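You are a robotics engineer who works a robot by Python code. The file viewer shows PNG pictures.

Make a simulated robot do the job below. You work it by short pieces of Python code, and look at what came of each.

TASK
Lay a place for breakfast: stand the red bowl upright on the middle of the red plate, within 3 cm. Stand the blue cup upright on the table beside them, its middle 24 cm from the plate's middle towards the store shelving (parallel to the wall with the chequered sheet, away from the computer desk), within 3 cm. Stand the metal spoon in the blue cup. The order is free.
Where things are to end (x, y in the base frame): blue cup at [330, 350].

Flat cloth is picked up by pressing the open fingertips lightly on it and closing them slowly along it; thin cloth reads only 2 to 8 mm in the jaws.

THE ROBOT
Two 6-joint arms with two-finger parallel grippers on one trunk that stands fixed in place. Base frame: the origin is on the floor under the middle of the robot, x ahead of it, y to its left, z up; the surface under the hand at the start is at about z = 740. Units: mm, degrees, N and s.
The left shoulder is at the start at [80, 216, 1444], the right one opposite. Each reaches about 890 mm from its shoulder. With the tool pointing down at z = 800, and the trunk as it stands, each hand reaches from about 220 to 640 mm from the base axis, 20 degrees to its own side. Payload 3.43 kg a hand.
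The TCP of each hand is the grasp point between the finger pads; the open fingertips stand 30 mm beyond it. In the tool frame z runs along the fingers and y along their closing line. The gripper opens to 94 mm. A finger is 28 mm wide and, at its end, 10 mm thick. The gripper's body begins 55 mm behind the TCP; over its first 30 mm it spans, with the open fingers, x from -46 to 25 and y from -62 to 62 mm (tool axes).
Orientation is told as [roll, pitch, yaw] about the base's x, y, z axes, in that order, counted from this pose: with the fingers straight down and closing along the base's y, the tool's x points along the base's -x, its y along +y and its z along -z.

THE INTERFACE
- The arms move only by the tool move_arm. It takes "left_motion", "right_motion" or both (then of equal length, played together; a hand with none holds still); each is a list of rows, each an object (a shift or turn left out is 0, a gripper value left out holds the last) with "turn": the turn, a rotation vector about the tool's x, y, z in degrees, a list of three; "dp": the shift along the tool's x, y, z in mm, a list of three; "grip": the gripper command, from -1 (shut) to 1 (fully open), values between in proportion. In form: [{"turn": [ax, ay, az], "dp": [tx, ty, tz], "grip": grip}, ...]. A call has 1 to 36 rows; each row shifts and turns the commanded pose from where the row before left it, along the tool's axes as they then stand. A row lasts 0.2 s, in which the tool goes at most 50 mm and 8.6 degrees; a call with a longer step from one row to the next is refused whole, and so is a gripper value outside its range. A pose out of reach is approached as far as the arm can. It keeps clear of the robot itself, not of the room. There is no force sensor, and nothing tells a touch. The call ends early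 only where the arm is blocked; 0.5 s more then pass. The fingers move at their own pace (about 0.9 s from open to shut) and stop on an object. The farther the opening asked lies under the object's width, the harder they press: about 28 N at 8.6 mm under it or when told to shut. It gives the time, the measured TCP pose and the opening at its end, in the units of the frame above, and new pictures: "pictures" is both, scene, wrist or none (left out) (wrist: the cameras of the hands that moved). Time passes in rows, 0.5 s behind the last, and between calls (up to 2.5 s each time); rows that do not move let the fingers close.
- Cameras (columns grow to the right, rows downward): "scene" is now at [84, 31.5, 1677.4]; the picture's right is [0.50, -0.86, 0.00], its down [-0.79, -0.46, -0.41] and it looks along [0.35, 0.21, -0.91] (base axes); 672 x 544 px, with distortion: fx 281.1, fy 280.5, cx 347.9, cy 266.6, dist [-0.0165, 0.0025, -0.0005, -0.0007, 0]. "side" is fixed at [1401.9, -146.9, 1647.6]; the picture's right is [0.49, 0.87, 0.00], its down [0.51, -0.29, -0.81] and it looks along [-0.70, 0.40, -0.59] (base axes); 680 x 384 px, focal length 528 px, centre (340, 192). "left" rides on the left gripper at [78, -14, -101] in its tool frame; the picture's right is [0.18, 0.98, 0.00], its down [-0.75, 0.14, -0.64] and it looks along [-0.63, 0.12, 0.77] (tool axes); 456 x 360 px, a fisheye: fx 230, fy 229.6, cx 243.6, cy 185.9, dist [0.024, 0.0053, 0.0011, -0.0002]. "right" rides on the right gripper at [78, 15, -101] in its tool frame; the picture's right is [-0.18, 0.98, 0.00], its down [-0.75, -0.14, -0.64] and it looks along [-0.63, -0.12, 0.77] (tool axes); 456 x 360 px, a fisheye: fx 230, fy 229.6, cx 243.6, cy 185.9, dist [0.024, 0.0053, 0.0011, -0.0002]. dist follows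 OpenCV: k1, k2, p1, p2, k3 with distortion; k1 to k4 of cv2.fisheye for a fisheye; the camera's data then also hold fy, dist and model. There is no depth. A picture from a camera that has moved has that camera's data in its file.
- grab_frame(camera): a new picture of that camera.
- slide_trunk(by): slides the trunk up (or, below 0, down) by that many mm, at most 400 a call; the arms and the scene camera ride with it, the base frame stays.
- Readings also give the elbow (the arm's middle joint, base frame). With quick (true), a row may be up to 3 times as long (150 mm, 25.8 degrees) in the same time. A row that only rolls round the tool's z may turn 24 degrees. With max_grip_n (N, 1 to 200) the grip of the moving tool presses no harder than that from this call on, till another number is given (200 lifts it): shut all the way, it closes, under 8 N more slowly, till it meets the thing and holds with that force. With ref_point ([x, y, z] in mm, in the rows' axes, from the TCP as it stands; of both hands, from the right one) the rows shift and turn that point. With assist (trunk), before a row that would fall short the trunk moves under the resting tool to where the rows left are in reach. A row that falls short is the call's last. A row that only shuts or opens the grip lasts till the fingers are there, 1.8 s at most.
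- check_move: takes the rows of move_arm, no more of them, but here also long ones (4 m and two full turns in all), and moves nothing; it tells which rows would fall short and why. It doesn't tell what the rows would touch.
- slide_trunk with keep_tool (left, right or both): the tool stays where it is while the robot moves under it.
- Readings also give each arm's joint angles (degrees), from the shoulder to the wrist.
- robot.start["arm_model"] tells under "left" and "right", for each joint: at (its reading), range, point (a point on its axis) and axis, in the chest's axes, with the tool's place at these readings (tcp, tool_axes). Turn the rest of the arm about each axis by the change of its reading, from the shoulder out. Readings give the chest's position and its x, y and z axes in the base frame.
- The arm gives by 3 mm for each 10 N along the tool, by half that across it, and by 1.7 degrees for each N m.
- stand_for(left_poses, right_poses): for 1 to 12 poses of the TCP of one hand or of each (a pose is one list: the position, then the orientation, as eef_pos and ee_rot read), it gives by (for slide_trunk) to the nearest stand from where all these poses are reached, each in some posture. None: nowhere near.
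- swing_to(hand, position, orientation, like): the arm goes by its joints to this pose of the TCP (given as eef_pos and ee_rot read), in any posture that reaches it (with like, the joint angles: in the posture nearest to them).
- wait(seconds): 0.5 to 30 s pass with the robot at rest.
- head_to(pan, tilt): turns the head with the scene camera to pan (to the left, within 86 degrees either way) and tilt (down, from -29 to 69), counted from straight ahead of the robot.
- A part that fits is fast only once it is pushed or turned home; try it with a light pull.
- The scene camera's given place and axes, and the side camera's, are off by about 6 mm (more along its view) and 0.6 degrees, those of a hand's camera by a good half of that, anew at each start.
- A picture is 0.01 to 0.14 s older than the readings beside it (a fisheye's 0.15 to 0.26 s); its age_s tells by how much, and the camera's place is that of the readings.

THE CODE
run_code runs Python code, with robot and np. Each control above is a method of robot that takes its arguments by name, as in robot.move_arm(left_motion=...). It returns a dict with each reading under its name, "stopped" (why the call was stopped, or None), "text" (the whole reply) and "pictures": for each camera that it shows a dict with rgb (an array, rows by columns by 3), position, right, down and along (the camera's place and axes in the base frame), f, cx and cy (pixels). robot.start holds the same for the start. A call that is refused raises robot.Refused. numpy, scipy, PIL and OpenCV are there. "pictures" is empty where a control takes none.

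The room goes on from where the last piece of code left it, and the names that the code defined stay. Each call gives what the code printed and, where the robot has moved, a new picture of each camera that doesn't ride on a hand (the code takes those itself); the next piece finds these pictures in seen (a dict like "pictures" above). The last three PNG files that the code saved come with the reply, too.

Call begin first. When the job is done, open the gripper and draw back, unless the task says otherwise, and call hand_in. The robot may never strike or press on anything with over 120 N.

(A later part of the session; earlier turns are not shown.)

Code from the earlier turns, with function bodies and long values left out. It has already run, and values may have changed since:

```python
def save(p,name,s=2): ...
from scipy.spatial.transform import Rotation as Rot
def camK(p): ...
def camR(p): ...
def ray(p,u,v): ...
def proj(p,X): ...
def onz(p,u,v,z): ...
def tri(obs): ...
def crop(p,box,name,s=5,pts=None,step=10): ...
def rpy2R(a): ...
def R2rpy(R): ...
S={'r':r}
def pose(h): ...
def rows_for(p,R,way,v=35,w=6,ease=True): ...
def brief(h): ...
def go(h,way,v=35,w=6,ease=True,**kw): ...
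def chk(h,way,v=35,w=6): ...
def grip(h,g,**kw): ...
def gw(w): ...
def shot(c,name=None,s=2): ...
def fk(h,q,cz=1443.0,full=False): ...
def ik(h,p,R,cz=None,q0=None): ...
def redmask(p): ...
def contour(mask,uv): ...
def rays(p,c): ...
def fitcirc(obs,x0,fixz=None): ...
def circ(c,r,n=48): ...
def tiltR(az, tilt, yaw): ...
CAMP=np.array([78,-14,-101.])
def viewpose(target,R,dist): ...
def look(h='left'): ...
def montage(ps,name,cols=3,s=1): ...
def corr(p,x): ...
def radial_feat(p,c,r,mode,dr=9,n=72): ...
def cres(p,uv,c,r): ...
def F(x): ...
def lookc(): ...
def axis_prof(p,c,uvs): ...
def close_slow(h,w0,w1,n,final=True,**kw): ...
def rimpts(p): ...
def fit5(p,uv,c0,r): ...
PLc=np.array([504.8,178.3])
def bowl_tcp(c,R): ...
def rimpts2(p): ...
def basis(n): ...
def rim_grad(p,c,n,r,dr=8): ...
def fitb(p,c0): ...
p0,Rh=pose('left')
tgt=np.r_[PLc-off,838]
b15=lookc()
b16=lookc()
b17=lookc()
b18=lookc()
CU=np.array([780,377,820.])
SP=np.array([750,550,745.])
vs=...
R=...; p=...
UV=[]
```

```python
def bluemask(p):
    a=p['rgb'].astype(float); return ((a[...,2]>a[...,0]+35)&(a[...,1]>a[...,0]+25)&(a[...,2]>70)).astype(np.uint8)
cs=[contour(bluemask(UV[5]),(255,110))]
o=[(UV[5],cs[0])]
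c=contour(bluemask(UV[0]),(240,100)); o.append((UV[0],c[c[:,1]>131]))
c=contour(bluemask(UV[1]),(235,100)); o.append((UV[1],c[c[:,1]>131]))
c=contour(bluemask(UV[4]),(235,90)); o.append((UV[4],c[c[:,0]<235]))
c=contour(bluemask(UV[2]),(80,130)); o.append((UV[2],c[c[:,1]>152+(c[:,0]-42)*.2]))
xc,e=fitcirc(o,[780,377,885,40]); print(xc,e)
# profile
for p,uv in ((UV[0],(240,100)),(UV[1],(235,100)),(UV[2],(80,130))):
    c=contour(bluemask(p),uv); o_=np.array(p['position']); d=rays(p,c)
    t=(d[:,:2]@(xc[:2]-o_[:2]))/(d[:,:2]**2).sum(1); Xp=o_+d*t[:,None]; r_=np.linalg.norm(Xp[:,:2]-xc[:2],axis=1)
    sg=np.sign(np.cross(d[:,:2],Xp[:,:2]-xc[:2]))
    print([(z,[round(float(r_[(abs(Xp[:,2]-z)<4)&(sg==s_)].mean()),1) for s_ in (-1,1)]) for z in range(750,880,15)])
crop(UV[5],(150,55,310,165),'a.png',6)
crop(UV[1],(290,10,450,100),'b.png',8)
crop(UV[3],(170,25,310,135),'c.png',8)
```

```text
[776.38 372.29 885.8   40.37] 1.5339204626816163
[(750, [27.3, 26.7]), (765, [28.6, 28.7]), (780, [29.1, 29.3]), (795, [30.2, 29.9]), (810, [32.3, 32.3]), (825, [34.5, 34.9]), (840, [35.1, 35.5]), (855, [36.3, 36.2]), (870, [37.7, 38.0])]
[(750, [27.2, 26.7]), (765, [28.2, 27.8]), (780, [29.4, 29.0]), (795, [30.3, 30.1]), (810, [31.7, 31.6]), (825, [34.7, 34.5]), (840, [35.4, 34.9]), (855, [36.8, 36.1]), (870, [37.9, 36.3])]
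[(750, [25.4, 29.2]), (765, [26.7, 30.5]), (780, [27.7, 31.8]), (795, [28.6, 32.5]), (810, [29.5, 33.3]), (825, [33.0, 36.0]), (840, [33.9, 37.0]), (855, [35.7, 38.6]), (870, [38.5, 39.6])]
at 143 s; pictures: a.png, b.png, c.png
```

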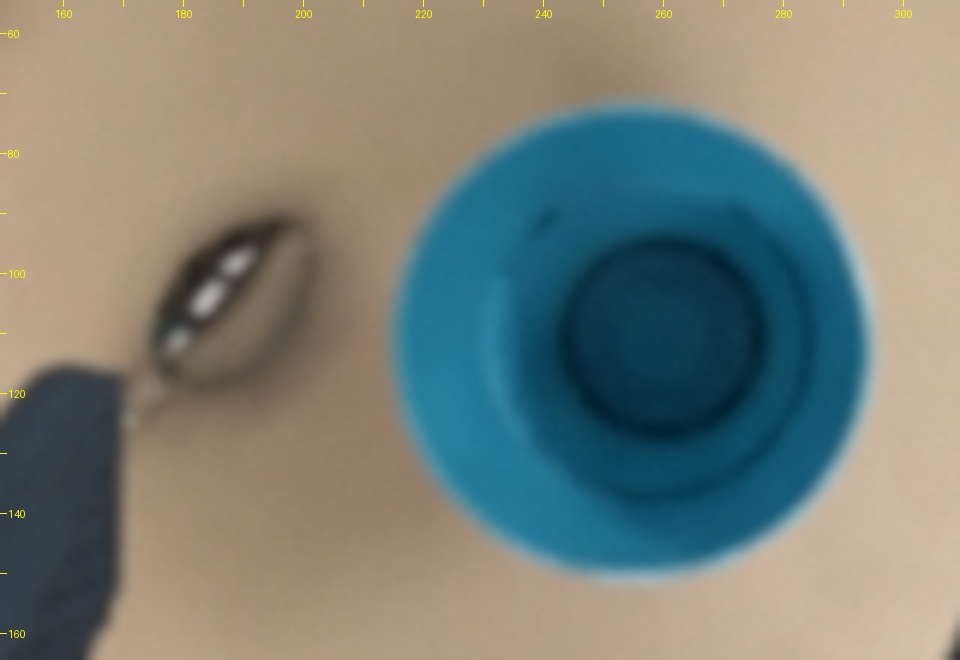

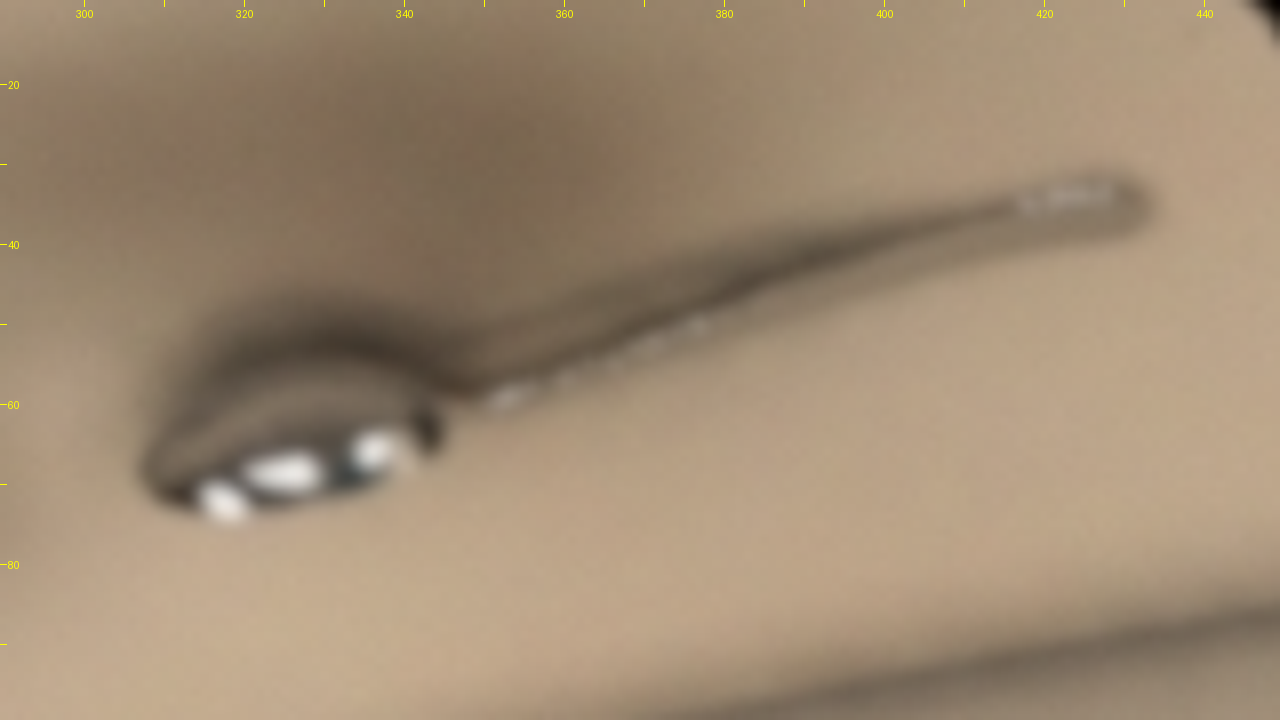

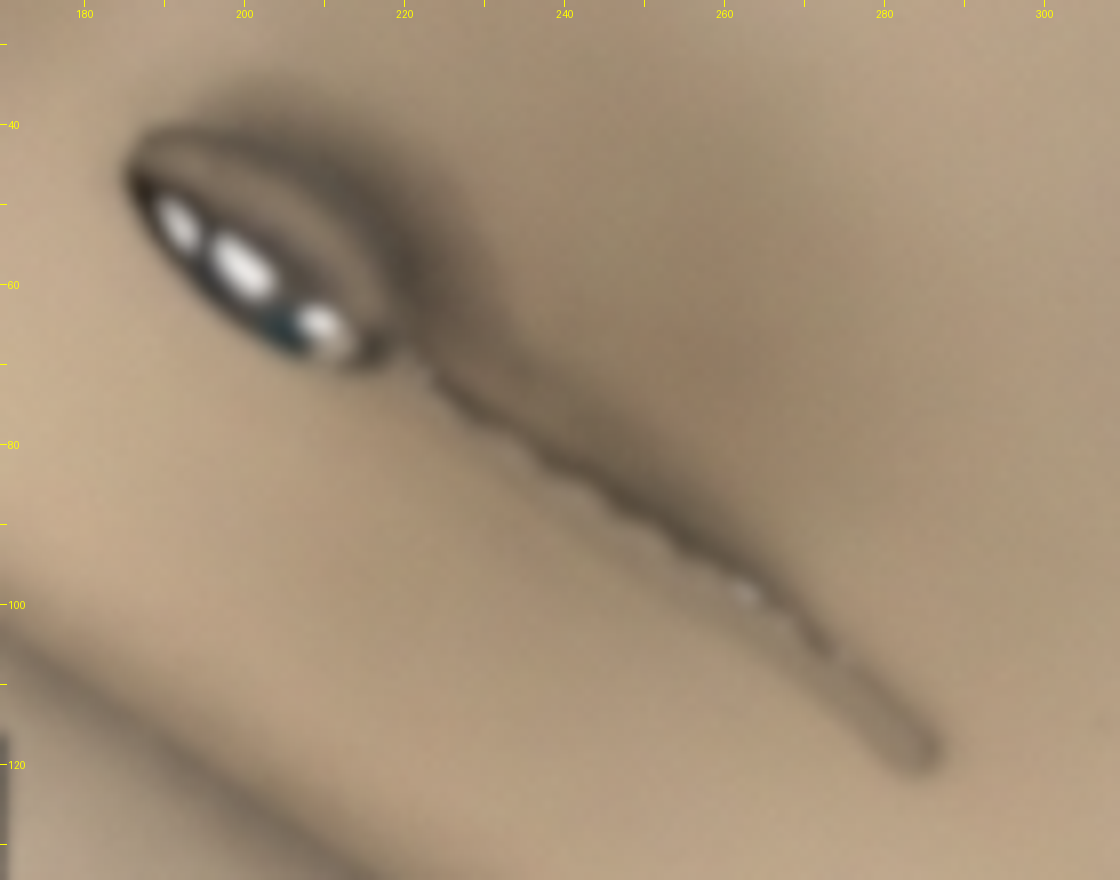

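```python
CUP=xc[:2].copy()
def cup_pose(c,az,dz=0,back=5):
    R=tiltR(az,45,az); return np.array([c[0],c[1],858+dz])-R[:,2]*back,R
GO=np.array([333,349.])
for cz in (1340,1300,1260):
    print(cz)
    for nm,w_ in (('pre',cup_pose(CUP,13,0,110)),('pick',cup_pose(CUP,13)),('mid',cup_pose([550,410],30,15)),('pl28',cup_pose(GO,28)),('pl70',cup_pose(GO,70)),('pl70b',cup_pose(GO,70,0,100))):
        q,e=ik('left',*w_,cz=cz,q0=[13,20,0,70,0,-50,0]); print(nm,q,e,fk('left',q,cz,True)[2][3])
```

```text
1340
pre [ 12.55  23.23   0.    84.03  -0.34 -62.27   0.48] 0.0 [ 252.63  253.91 1021.86]
pick [ 12.61  38.4    0.    45.09  -0.43 -38.5    0.62] 0.0 [ 327.9   270.92 1079.28]
mid [ 19.41   1.3    0.   103.02  -8.61 -60.11  11.86] 0.0 [122.57 230.49 978.81]
pl28 [ 27.63 -35.72   0.   129.15  -0.34 -48.45   0.5 ] 0.0 [ -80.92  131.29 1024.39]
pl70 [ -1.7  -24.59   0.   123.24 -42.49 -83.51  70.85] 0.0 [-37.18 218.92 995.33]
pl70b [ -21.07  -24.72    0.    135.5   -47.11 -105.28   75.69] 0.0 [-30.07 257.83 995.59]
1300
pre [ 12.56  24.79   0.    88.94  -0.33 -68.74   0.44] 0.0 [261.07 255.79 986.82]
pick [ 12.61  36.8    0.    55.21  -0.36 -47.03   0.53] 0.0 [ 320.73  269.32 1032.32]
mid [ 19.41   2.53   0.   108.91  -8.1  -67.15  10.7 ] 0.0 [129.86 233.06 939.86]
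pl28 [ 27.63 -35.66   0.   136.3   -0.31 -55.65   0.45] 0.0 [-80.67 131.41 984.23]
pl70 [ -1.69 -23.9    0.   130.01 -42.16 -89.03  65.82] 0.0 [-33.02 218.79 953.94]
pl70b [ -21.07  -22.27    0.    141.51  -49.17 -110.92   69.06] 0.0 [-16.22 252.48 950.86]
1260
pre [ 12.56  27.01   0.    92.94  -0.31 -74.97   0.4 ] 0.0 [272.77 258.39 954.24]
pick [ 12.61  36.66   0.    62.65  -0.33 -54.32   0.47] 0.0 [320.04 269.17 991.68]
mid [ 19.41   4.53   0.   114.07  -7.75 -74.25   9.65] 0.0 [141.75 237.24 901.94]
pl28 [ 27.63 -34.58   0.   143.07  -0.29 -63.51   0.4 ] 0.0 [-75.32 134.21 940.85]
pl70 [ -1.69 -22.2    0.   136.28 -42.34 -94.93  60.46] 0.0 [-22.7  218.48 910.74]
pl70b [ -20.73  -19.42    0.    147.    -51.79 -115.     61.87] 4.7 [ -0.08 245.71 906.17]
at 143 s; pictures: none, as the robot has not moved
```

```python
go('left',[((690,355,1010),tiltR(13,30,90))],v=35,w=8)
go('left',[cup_pose(CUP,13,0,150)],v=35,w=8)
S['r']=robot.slide_trunk(by=-130,keep_tool='left'); brief('left'); brief('right')
go('left',[cup_pose(CUP,13,0,95)],v=20)
u1=lookc()
p,R=pose('left')
fing=np.array([p+R@np.array([x,y,z]) for x in(-14,14) for y in (-47,47) for z in (30,)])
crop(u1,(120,0,380,240),'a.png',4,pts=np.r_[circ([*CUP,885.8],40),circ([*CUP,738],26),fing])
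chk('left',[cup_pose(CUP,13)])
```

```text
left t 146.1 pos [690.2, 355.0, 1009.4] rot [-29.5, -6.4, 91.7] w 93.9 q [12.8, 28.5, 0.0, 73.5, 0.0, -72.0, 77.2] elb [281.4, 262.0, 1155.6] chest 1458.7 stop None
left t 149.0 pos [674.6, 349.4, 963.7] rot [0.0, -45.2, 13.1] w 93.9 q [12.4, 17.4, 0.0, 76.6, -0.7, -48.8, 0.9] elb [220.9, 246.6, 1122.3] chest 1458.7 stop None
left t 151.4 pos [674.9, 349.9, 964.2] rot [-0.1, -45.2, 13.2] w 93.9 q [12.5, 20.4, 0.0, 95.3, -0.5, -70.5, 0.7] elb [237.2, 252.1, 1004.0] chest 1330.5 stop None
right t 151.4 pos [305.3, -699.7, 872.1] rot [-0.1, 0.1, -98.4] w 94.0 q [65.1, 30.8, 0.0, 72.9, 0.1, -103.9, 33.3] elb [171.2, -411.5, 1037.8] chest 1330.5 stop None
left t 152.9 pos [710.2, 356.1, 925.0] rot [0.0, -44.7, 13.2] w 93.9 q [12.3, 24.9, 0.0, 81.4, -0.7, -61.6, 0.9] elb [264.2, 254.2, 1019.3] chest 1330.5 stop None
every row is in reach
at 153 s; pictures: scene, side, a.png
```

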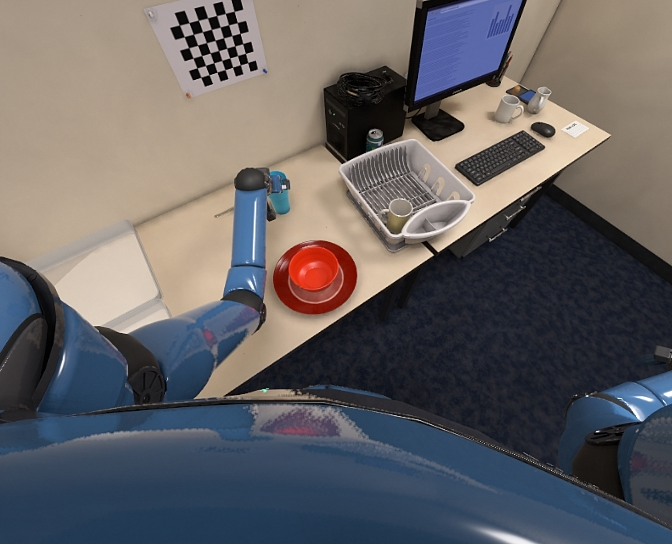

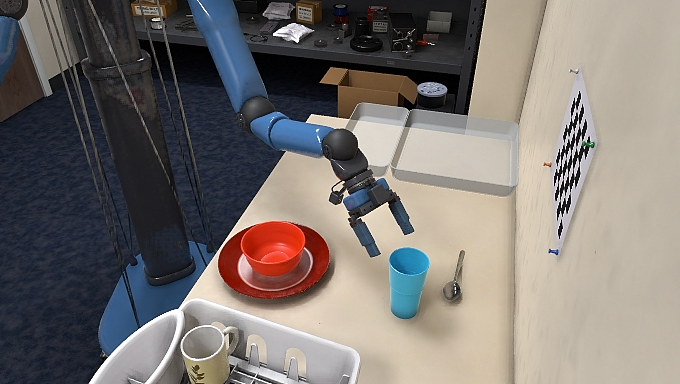

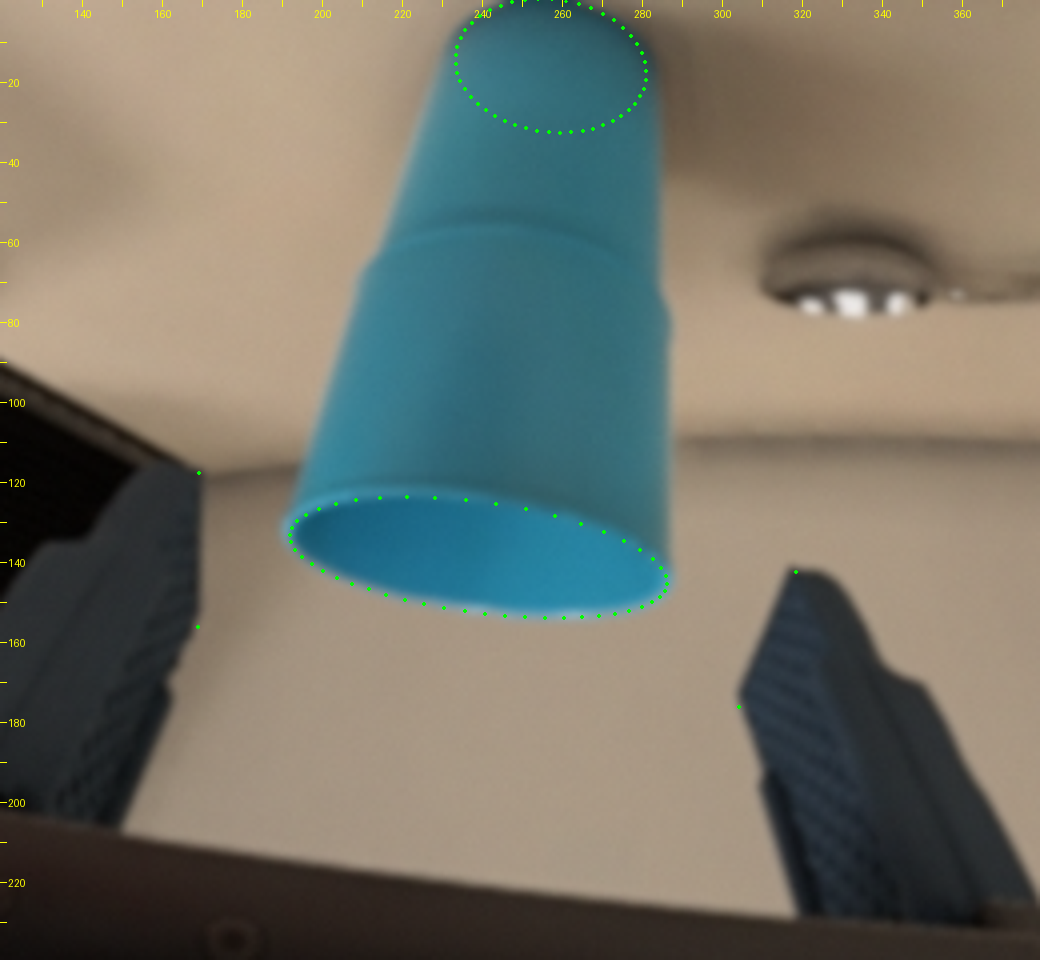

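```python
go('left',[cup_pose(CUP,13,0,65)],v=10)
go('left',[cup_pose(CUP,13,0,40)],v=7)
u2=lookc()
p,R=pose('left'); print('lateral',(np.r_[CUP,858]-p)@R)
go('left',[cup_pose(CUP,13,0,4)],v=7)
u3=lookc()
p,R=pose('left'); print('lateral',(np.r_[CUP,858]-p)@R)
crop(u2,(100,0,400,260),'a.png',3,pts=np.r_[circ([*CUP,885.8],41),circ([*CUP,738],26)])
crop(u3,(100,0,400,260),'b.png',3,pts=np.r_[circ([*CUP,885.8],41),circ([*CUP,738],26)])
```

```text
left t 155.0 pos [730.7, 361.5, 903.7] rot [0.2, -45.1, 12.7] w 93.9 q [12.6, 28.1, 0.0, 72.2, -0.1, -55.2, 0.1] elb [280.4, 261.4, 1026.7] chest 1330.5 stop None
left t 156.6 pos [750.1, 366.5, 886.9] rot [0.2, -45.1, 12.7] w 93.9 q [12.6, 31.6, 0.0, 63.3, -0.1, -49.7, 0.1] elb [295.9, 264.3, 1042.1] chest 1330.5 stop None
lateral [ 1.67 -0.15 39.55]
left t 159.1 pos [773.2, 372.1, 860.2] rot [0.2, -45.1, 12.7] w 93.9 q [12.7, 37.9, 0.0, 47.6, -0.1, -40.3, 0.1] elb [326.3, 272.1, 1068.5] chest 1330.5 stop None
lateral [-0.91  1.03  4.03]
at 160 s; pictures: scene, side, a.png, b.png
```

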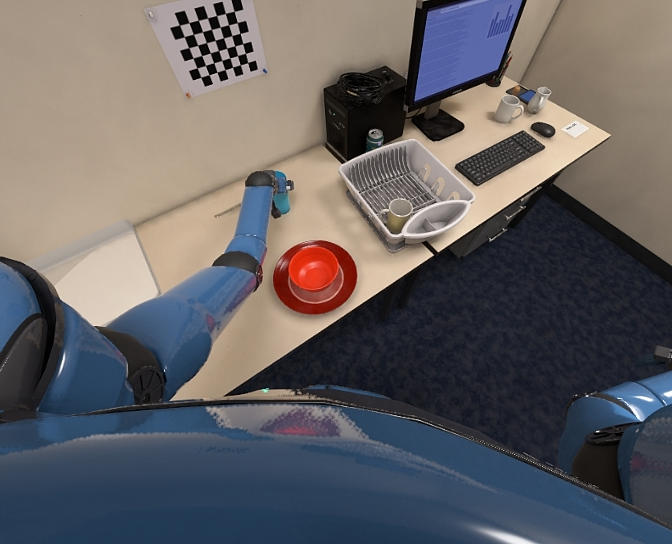

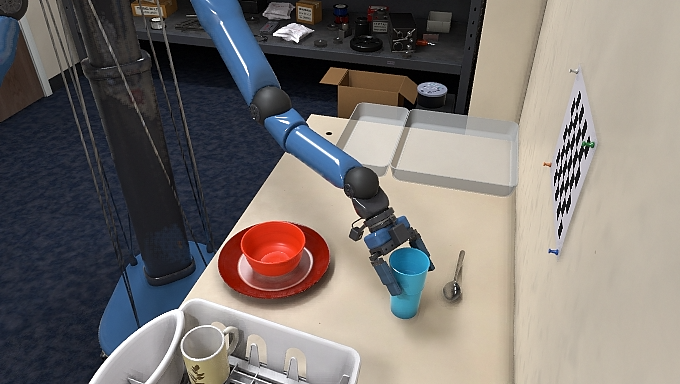

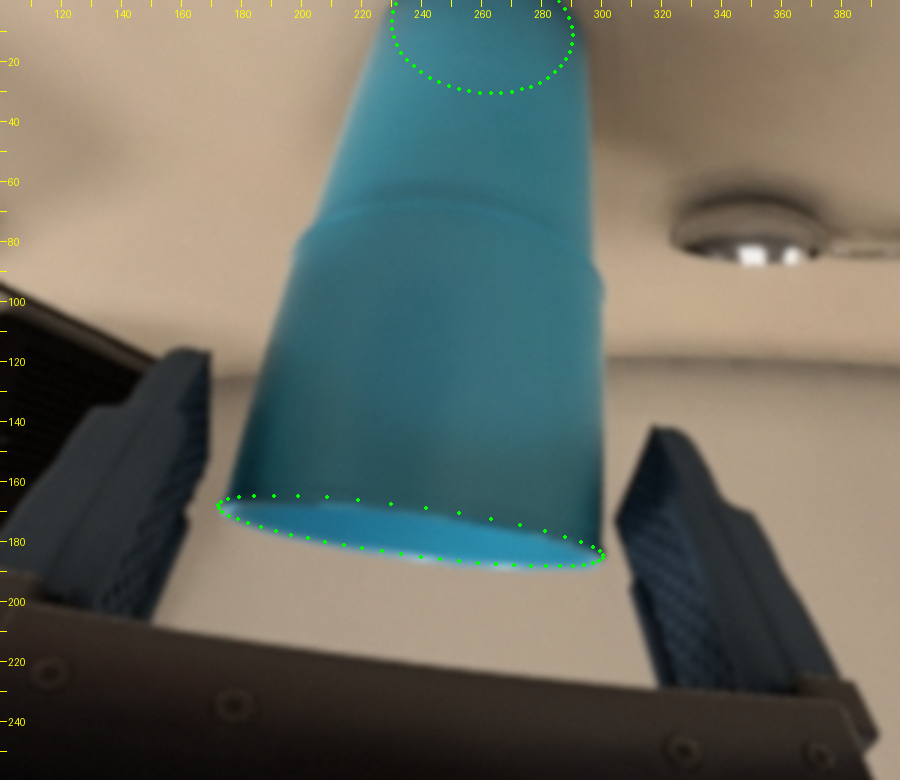

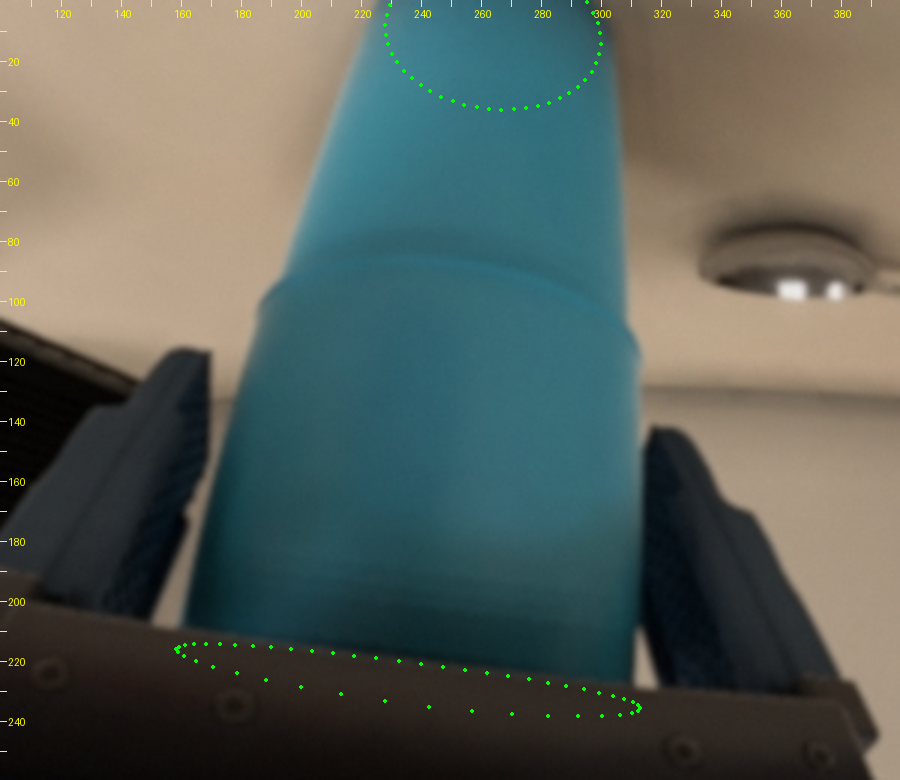

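```python
S['r']=robot.move_arm(left_motion=[{'grip':gw(82)},{'grip':-1}],max_grip_n=22); brief('left')
u4=lookc(); pg,Rg=pose('left')
cup_t=Rg.T@(np.r_[CUP,738]-pg); cup_n=Rg.T@np.array([0,0,1.])
go('left',[(pg+[0,0,16],Rg)],v=5)
u5=lookc(); S['r']=robot.wait(seconds=2); u6=lookc(); brief('left')
montage([u3,u4,u5,u6],'a.png',2)
for p in (u3,u4,u5,u6):
    m=bluemask(p) | ((p['rgb'][...,2].astype(int)>p['rgb'][...,0].astype(int)+25).astype(np.uint8))
    print([(np.where(m[v,172:318])[0][[0,-1]]+172).tolist() for v in (5,50,100)])
```

```text
left t 160.5 pos [773.1, 370.1, 860.7] rot [0.1, -45.2, 13.1] w 82.7 q [12.5, 37.6, 0.0, 48.1, -0.8, -40.5, 1.1] elb [323.6, 267.7, 1065.7] chest 1330.5 stop None
left t 162.6 pos [772.8, 371.1, 877.3] rot [0.1, -44.8, 13.1] w 81.9 q [12.5, 37.1, 0.0, 52.1, -0.8, -44.5, 1.0] elb [322.7, 271.3, 1064.0] chest 1330.5 stop None
left t 165.6 pos [772.9, 371.1, 877.4] rot [0.1, -44.8, 13.1] w 81.9 q [12.5, 37.1, 0.0, 52.0, -0.8, -44.5, 1.0] elb [322.7, 271.3, 1064.0] chest 1330.5 stop None
[[225, 298], [208, 305], [189, 307]]
[[227, 298], [210, 305], [190, 306]]
[[227, 299], [210, 304], [190, 306]]
[[227, 299], [210, 304], [190, 306]]
at 166 s; pictures: scene, side, a.png
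```

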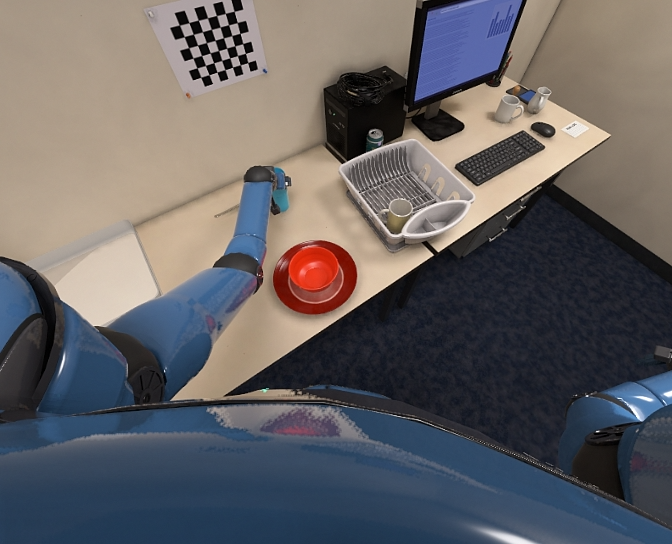

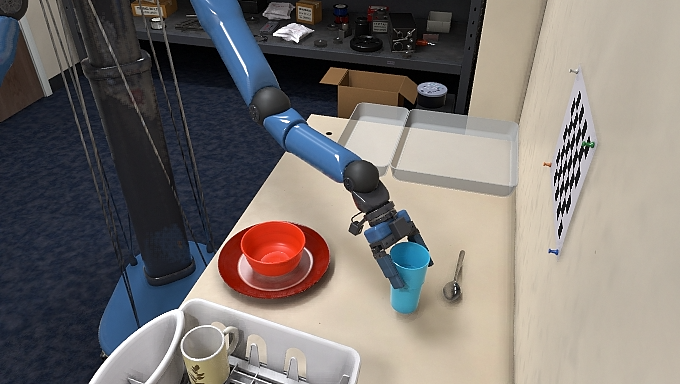

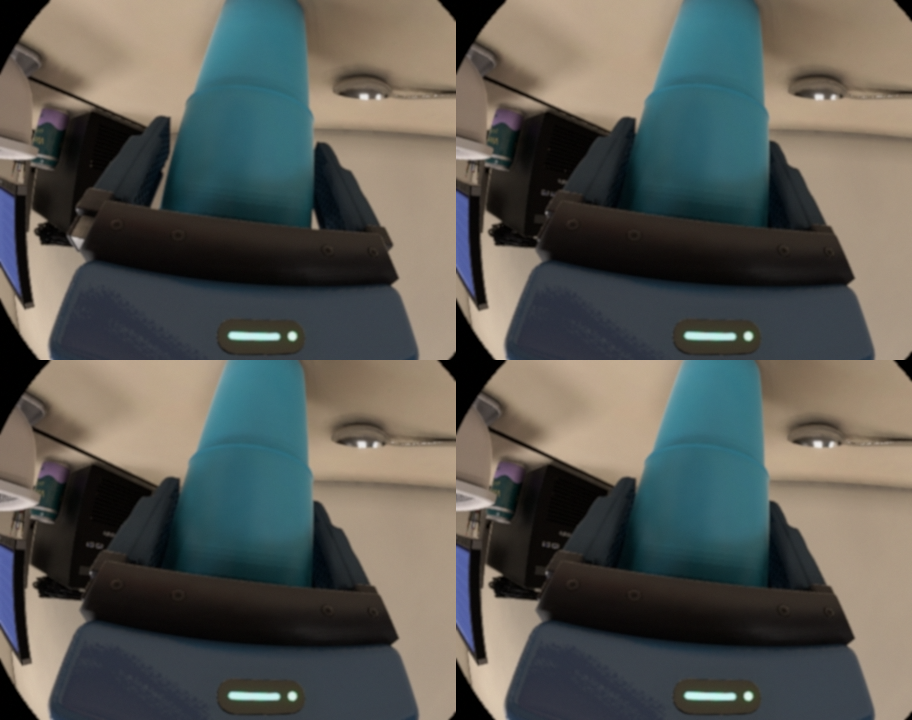

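```python
def cup_tcp(c,daz,dz):
    R=Rot.from_euler('z',daz,degrees=True).as_matrix()@Rg
    return np.array([c[0],c[1],738+dz])-R@cup_t,R
way=[cup_tcp([680,400],10,16),cup_tcp([580,415],20,16),cup_tcp([480,415],35,16),cup_tcp([400,390],48,16),cup_tcp(GO,57,16),cup_tcp(GO,57,0)]
for cz in (1330,1400): print([ (ik('left',*w_,cz=cz)[0].round().tolist(),ik('left',*w_,cz=cz)[1]) for w_ in way])
chk('left',way)
for w_ in way[:2]:
    r=go('left',[w_],v=13,w=2)
    if abs(r['left_grip_width']-81.9)>2 or r['stopped']: print('CHANGE'); break
u7=lookc(); save(u7,'a.png',1)
```

```text
[([15.0, 21.0, 0.0, 79.0, -7.0, -56.0, 10.0], 0.0), ([17.0, 7.0, 0.0, 99.0, -13.0, -62.0, 17.0], 0.0), ([16.0, -6.0, 0.0, 113.0, -24.0, -68.0, 33.0], 0.0), ([10.0, -16.0, 0.0, 122.0, -34.0, -77.0, 50.0], 0.0), ([-2.0, -24.0, 0.0, 128.0, -42.0, -87.0, 67.0], 0.0), ([-2.0, -24.0, 0.0, 125.0, -42.0, -85.0, 69.0], 0.0)]
[([15.0, 21.0, 0.0, 66.0, -8.0, -43.0, 12.0], 0.0), ([17.0, 6.0, 0.0, 87.0, -15.0, -50.0, 21.0], 0.0), ([16.0, -7.0, 0.0, 101.0, -26.0, -57.0, 39.0], 0.0), ([10.0, -16.0, 0.0, 109.0, -37.0, -66.0, 58.0], 0.0), ([-2.0, -24.0, 0.0, 115.0, -43.0, -78.0, 76.0], 0.0), ([-2.0, -24.0, 0.0, 112.0, -44.0, -76.0, 78.0], 0.0)]
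every row is in reach
left t 167.9 pos [678.3, 398.3, 876.1] rot [-0.1, -44.8, 23.2] w 81.9 q [15.2, 20.6, 0.0, 79.2, -6.7, -55.3, 9.4] elb [235.5, 257.1, 1006.5] chest 1330.5 stop None
left t 170.1 pos [575.8, 414.9, 875.8] rot [-0.4, -44.7, 33.1] w 81.9 q [17.9, 6.6, 0.0, 98.5, -11.7, -61.8, 16.5] elb [153.0, 243.0, 975.4] chest 1330.5 stop None
at 171 s; pictures: scene, side, a.png
```

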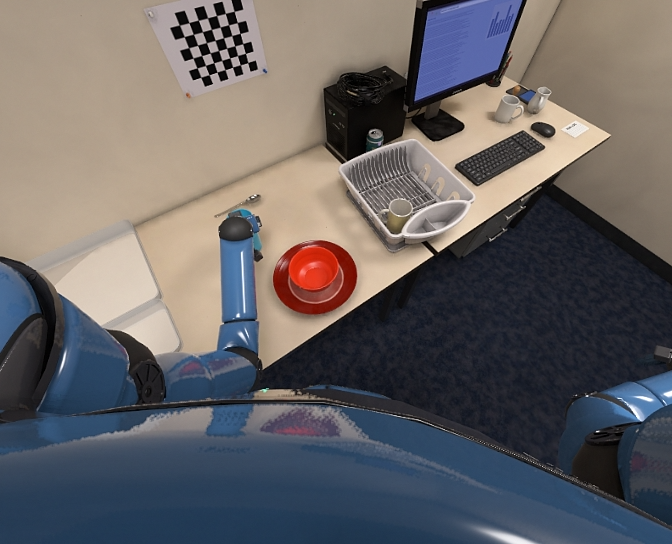

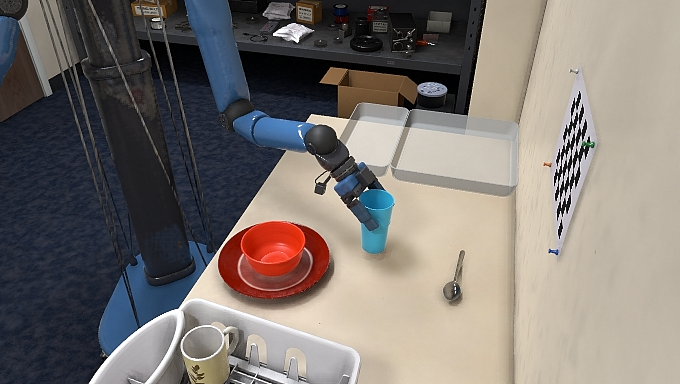

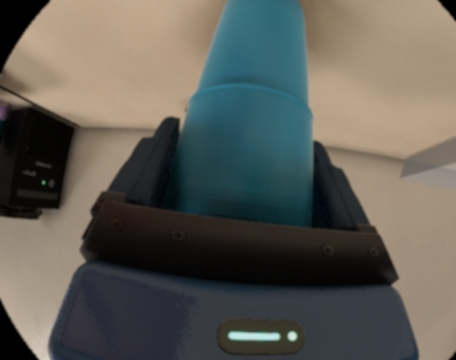

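```python
S['r']=robot.slide_trunk(by=70,keep_tool='left'); brief('left')
chk('left',way[2:])
for w_ in way[2:5]:
    r=go('left',[w_],v=13,w=2)
    if abs(r['left_grip_width']-81.9)>2 or r['stopped']: print('CHANGE'); break
u8=lookc(); montage([u6,u7,u8],'a.png')
p,R=pose('left'); print(p+R@cup_t, np.degrees((R@cup_n)[:2]))
```

```text
left t 172.3 pos [578.6, 414.5, 875.9] rot [-0.3, -44.6, 33.0] w 81.9 q [17.8, 6.1, 0.0, 87.0, -13.5, -50.2, 19.7] elb [151.7, 237.6, 1040.6] chest 1396.4 stop None
every row is in reach
left t 174.8 pos [477.1, 410.3, 875.9] rot [0.5, -45.1, 47.9] w 81.9 q [16.1, -6.9, 0.0, 101.5, -26.8, -57.4, 39.0] elb [72.7, 213.8, 1033.9] chest 1396.4 stop None
left t 176.9 pos [399.3, 387.8, 878.7] rot [-0.4, -44.8, 61.6] w 81.9 q [10.4, -16.3, 0.0, 110.2, -36.4, -66.7, 57.6] elb [14.1, 203.5, 1041.2] chest 1396.4 stop None
left t 178.9 pos [331.4, 346.2, 877.4] rot [-0.1, -44.8, 70.1] w 81.9 q [-1.4, -24.4, 0.0, 115.7, -43.0, -78.0, 75.6] elb [-39.2, 217.7, 1053.4] chest 1396.4 stop None
[332.41 349.01 754.29] [-0.1   0.14]
at 179 s; pictures: scene, side, a.png
```

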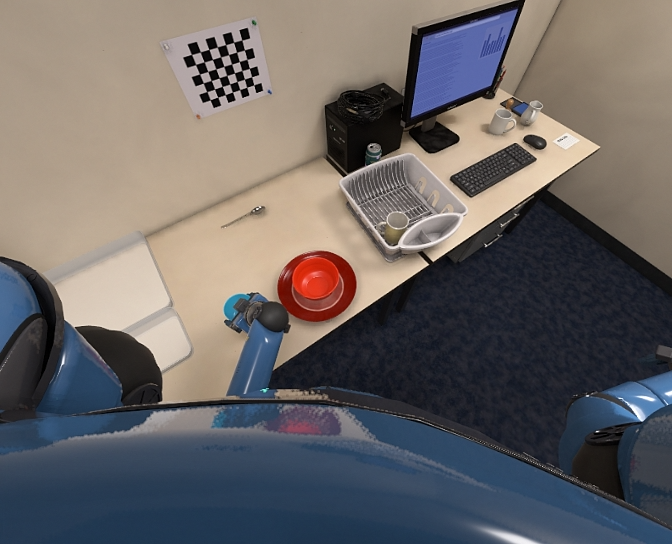

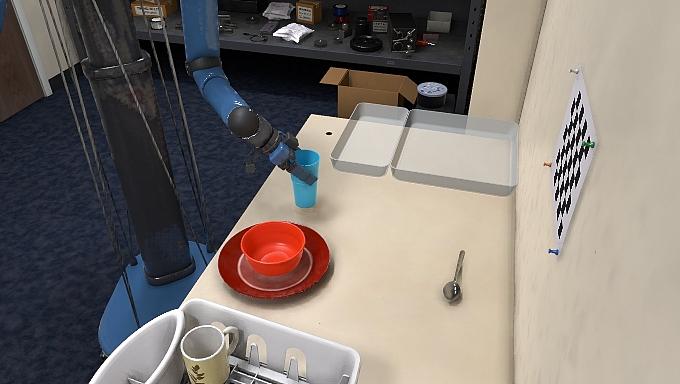

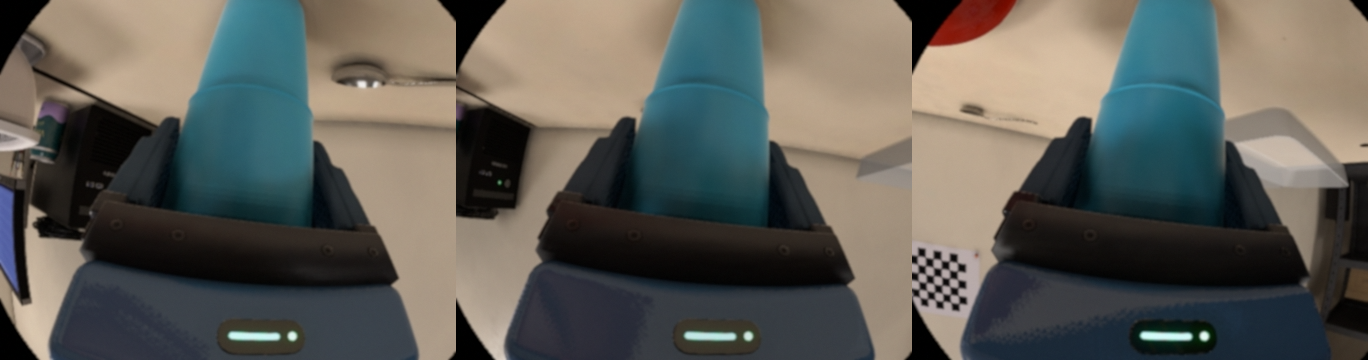

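```python
go('left',[cup_tcp(GO,57,4)],v=4)
go('left',[cup_tcp(GO,57,-0.7)],v=2)
p,R=pose('left'); print(p+R@cup_t)
u9=lookc()
S['r']=robot.move_arm(left_motion=[{'grip':gw(86)},{'grip':1},{'dp':[0,0,0]}]); brief('left')
u10=lookc()
montage([u8,u9,u10],'a.png')
p,R=pose('left'); chk('left',[(p-R[:,2]*90,R)])
```

```text
left t 180.7 pos [333.1, 345.8, 864.6] rot [0.8, -44.8, 70.0] w 81.9 q [-2.0, -23.7, 0.0, 113.2, -43.7, -77.6, 77.3] elb [-29.8, 217.1, 1050.6] chest 1396.4 stop None
left t 181.9 pos [332.0, 345.5, 861.0] rot [0.1, -45.1, 69.9] w 81.9 q [-1.7, -24.2, 0.0, 112.6, -43.9, -75.9, 77.9] elb [-36.4, 215.8, 1051.2] chest 1396.4 stop None
[332.72 349.22 737.92]
left t 183.5 pos [332.3, 345.3, 860.5] rot [-0.1, -44.9, 70.0] w 93.8 q [-1.5, -24.2, 0.0, 112.6, -43.5, -75.8, 77.8] elb [-33.8, 219.1, 1053.9] chest 1396.4 stop None
every row is in reach
at 184 s; pictures: scene, side, a.png
```

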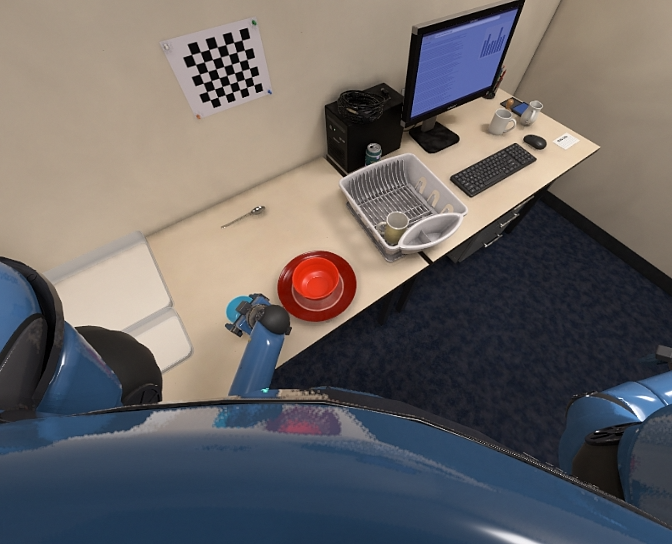

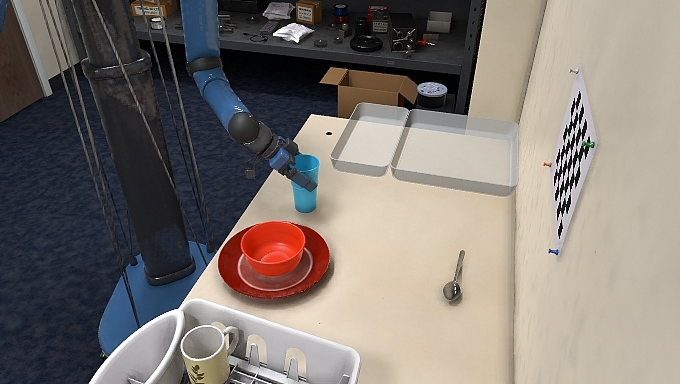

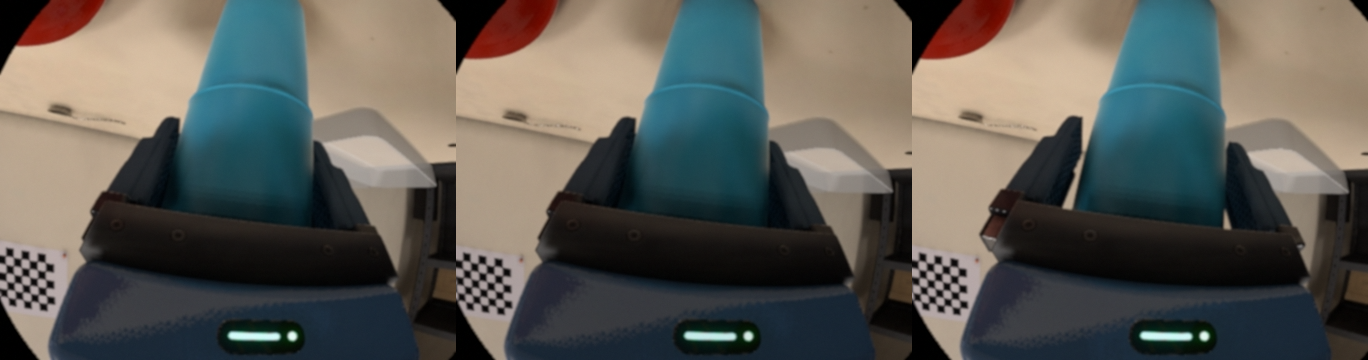

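```python
p,R=pose('left')
go('left',[(p-R[:,2]*90,R)],v=7)
u11=lookc()
S['r']=robot.slide_trunk(by=70); brief('left')
vw=(np.array([365,372,985.]),tiltR(30,8,35)); print(ik('left',*vw))
go('left',[vw],v=25)
u12=lookc()
c=contour(bluemask(u12),tuple(proj(u12,[333,349,886])[0])); 
c11=contour(bluemask(u11),(240,100)); 
print(fitcirc([(u12,c[c[:,1]>np.percentile(c[:,1],35)]),(u11,c11[c11[:,1]>c11[:,1].max()-14])],[333,349,886,40]))
crop(u11,(100,0,400,220),'a.png',3,pts=np.r_[circ([*GO,885.8],41),circ([*GO,738],26)])
crop(u12,(100,0,400,220),'b.png',3,pts=np.r_[circ([*GO,885.8],41),circ([*GO,738],26)])
```

```text
left t 187.5 pos [309.8, 286.4, 924.3] rot [-0.1, -44.9, 70.0] w 93.8 q [-19.9, -26.4, 0.0, 125.6, -45.2, -96.2, 83.5] elb [-41.9, 259.5, 1055.4] chest 1396.4 stop None
left t 189.4 pos [309.9, 285.1, 994.4] rot [-0.3, -44.8, 70.0] w 93.8 q [-20.1, -26.3, 0.0, 125.1, -45.2, -96.1, 83.8] elb [-41.1, 258.2, 1129.4] chest 1468.1 stop None
(array([  28.66,   -7.69,    0.  ,  119.51,   -0.18, -103.84,    6.29]), 0.0)
left t 191.8 pos [365.6, 372.8, 984.9] rot [-0.6, -8.0, 35.1] w 93.8 q [28.7, -7.7, 0.0, 119.5, -0.4, -103.8, 6.3] elb [69.3, 210.5, 1102.4] chest 1468.1 stop None
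(array([333.48, 347.47, 887.23,  40.01]), np.float64(0.7626010995462043))
at 192 s; pictures: scene, side, a.png, b.png
```

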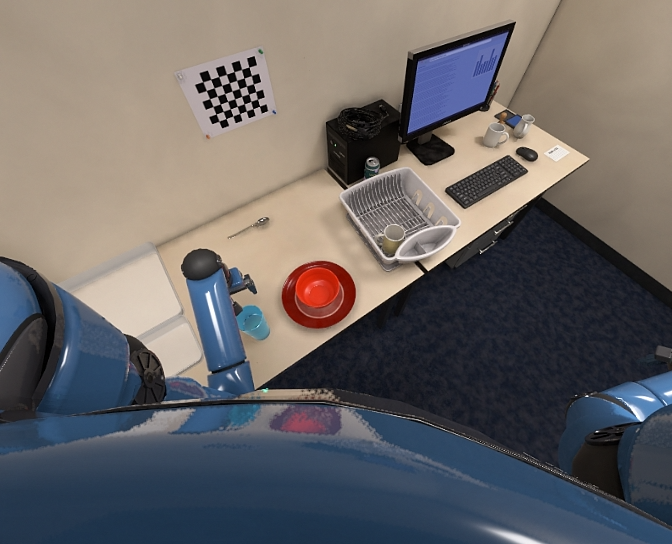

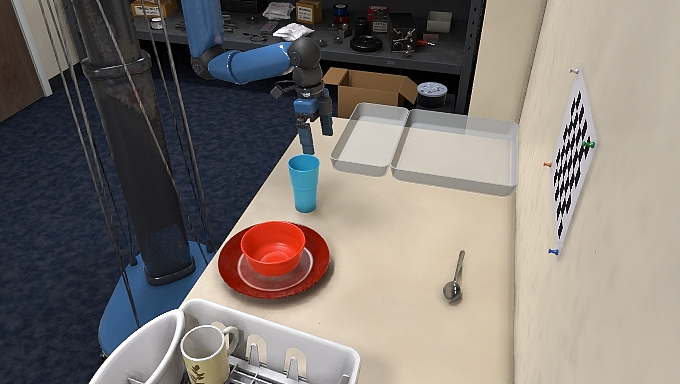

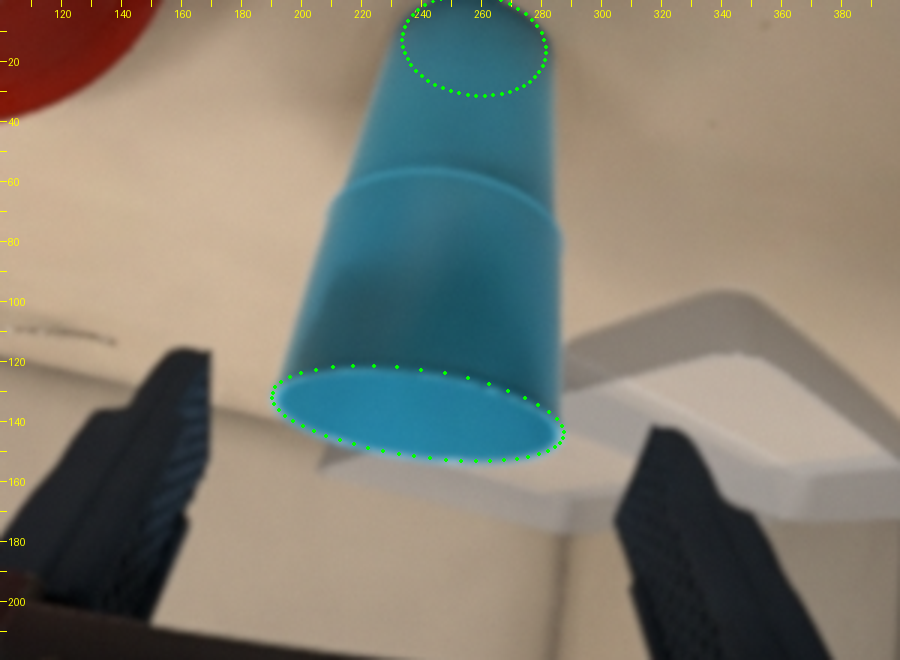

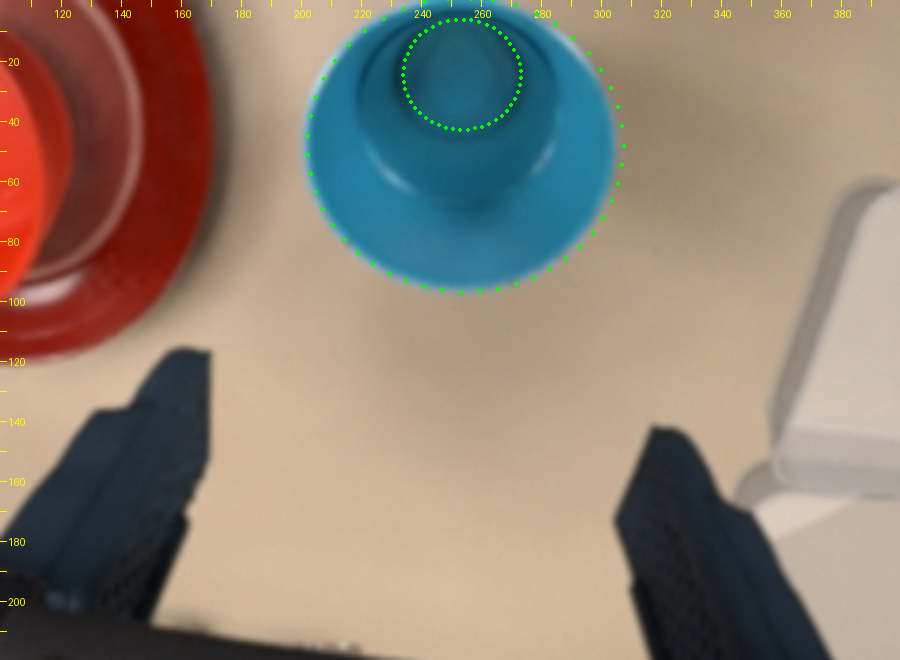

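```python
CUP2=np.array([333.5,347.5])
e_,r1=tri([(UV[1],433,35.5),(UV[3],286.5,120),(UV[0],369,106),(UV[2],303,83),(UV[4],268,199)]); print('end',e_,r1)
t_,r2=tri([(UV[1],307.5,69),(UV[3],186,44),(UV[2],173,95),(UV[5],199,92)]); print('tip',t_,r2)
ds=(e_-t_)[:2]; Ls=np.linalg.norm(ds); ds/=Ls; print(Ls,np.degrees(np.arctan2(ds[1],ds[0])))
ns=np.array([ds[1],-ds[0],0]); print(ns)
def onplane(p,u,v,P,n):
    o,d=ray(p,u,v); return o+d*((P-o)@n)/(d@n)
for uv in [(346,61),(352,59.5),(365,55.5),(380,50),(400,42.5),(415,38),(428,36)]:
    Xp=onplane(UV[1],*uv,t_,ns); print(uv,round((Xp-t_)[:2]@ds,1),round(Xp[2],1))
print('wall',[onz(UV[2],u,v,737.5)@np.array([.707,.707,0]) for u,v in [(240,133),(300,131)]])
def segd(P,a,b):
    t=np.clip(((P-a)@(b-a))/((b-a)@(b-a)),0,1); return np.linalg.norm(P-(a+t[:,None]*(b-a)),axis=1)
OBS={'cup':np.r_[circ([*CUP2,887],41,24),circ([*CUP2,820],35,12)],'bowl':circ([*PLc,816],75,24),'plate':circ([*PLc,765],133,36)}
def clear(q,cz):
    p,R,pts=fk('left',q,cz,True); cam=p+R@CAMP
    caps=[(pts[1],pts[3],65),(pts[3],pts[5],52),(pts[5],p-R[:,2]*70,62),(cam,cam+1e-3,28)]
    return {k:[int(segd(P,a,b).min()-r) for a,b,r in caps] for k,P in OBS.items()},int(cam[2])
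def rake_pose(s,n,tilt,h=2.0):
    # lowest fingertip edge at s along the spoon, n beyond it, h above the table
    az=np.degrees(np.arctan2(ns[1],ns[0])); R=tiltR(az,tilt,az)
    E=np.r_[t_[:2]+ds*s+ns[:2]*n,737.5+h]; return E-R@np.array([13,0,30.]),R
for n,tilt,cz in [(35,45,1150),(35,45,1120),(35,50,1170),(35,42,1130),(-20,45,1150),(-20,45,1230),(-80,38,1230),(-80,38,1290),(-140,28,1290),(-190,15,1300)]:
    w_=rake_pose(80,n,tilt); q,e=ik('left',*w_,cz=cz,q0=[25,50,0,40,0,-50,10]); print(n,tilt,cz,w_[0],q.round(),e,clear(q,cz))
```

```text
end [695.04 612.77 737.05] [2.5, 2.3, 1.4, 1.2, 2.1]
tip [815.39 469.72 748.33] [2.5, 1.5, 1.9, 1.6]
186.9387955166985 130.07334047707357
[0.77 0.64 0.  ]
(346, 61) 59.0 753.5
(352, 59.5) 68.1 753.5
(365, 55.5) 87.5 752.0
(380, 50) 109.8 748.2
(400, 42.5) 139.5 742.3
(415, 38) 161.4 739.4
(428, 36) 179.6 739.9
wall [np.float64(1054.3570864389494), np.float64(1055.9295587590057)]
35 45 1150 [781.47 545.73 769.91] [ 22.  57.   0.  27. -19. -42.  28.] 0.0 ({'cup': [32, 44, 251, 315], 'bowl': [145, 139, 202, 232], 'plate': [164, 151, 177, 174]}, 786)
35 45 1120 [781.47 545.73 769.91] [ 22.  55.   0.  37. -17. -49.  24.] 0.0 ({'cup': [-9, 3, 251, 315], 'bowl': [114, 116, 202, 232], 'plate': [125, 128, 177, 174]}, 786)
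35 50 1170 [779.48 544.06 768.74] [ 21.  54.   0.  27. -25. -35.  33.] 0.0 ({'cup': [34, 43, 236, 313], 'bowl': [147, 131, 184, 231], 'plate': [166, 140, 158, 170]}, 773)
35 42 1130 [782.7  546.77 770.49] [ 22.  59.   0.  28. -16. -48.  25.] 0.0 ({'cup': [25, 38, 260, 316], 'bowl': [139, 138, 213, 234], 'plate': [157, 152, 189, 177]}, 793)
-20 45 1150 [739.39 510.32 769.91] [ 20.  41.   0.  58. -17. -57.  24.] 0.0 ({'cup': [-50, -38, 201, 265], 'bowl': [101, 87, 155, 180], 'plate': [95, 96, 139, 121]}, 786)
-20 45 1230 [739.39 510.32 769.91] [ 20.  43.   0.  40. -21. -42.  30.] 0.0 ({'cup': [37, 38, 201, 265], 'bowl': [157, 123, 155, 180], 'plate': [173, 136, 139, 121]}, 786)
-80 38 1230 [696.38 474.14 771.14] [ 19.  33.   0.  61. -15. -59.  25.] 0.0 ({'cup': [1, 5, 171, 217], 'bowl': [142, 105, 136, 128], 'plate': [144, 126, 118, 77]}, 802)
-80 38 1290 [696.38 474.14 771.14] [ 19.  36.   0.  46. -18. -47.  29.] 0.0 ({'cup': [66, 55, 171, 217], 'bowl': [187, 127, 136, 128], 'plate': [204, 142, 118, 77]}, 802)
-140 28 1290 [654.76 439.13 772.09] [ 18.  29.   0.  60. -11. -64.  25.] 0.0 ({'cup': [49, 41, 156, 178], 'bowl': [181, 124, 121, 86], 'plate': [189, 149, 91, 53]}, 824)
-190 15 1300 [622.16 411.71 771.84] [ 18.  29.   0.  62.  -6. -77.  23.] 0.0 ({'cup': [59, 53, 160, 155], 'bowl': [189, 137, 108, 67], 'plate': [198, 164, 73, 62]}, 849)
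at 192 s; pictures: none, as the robot has not moved
```

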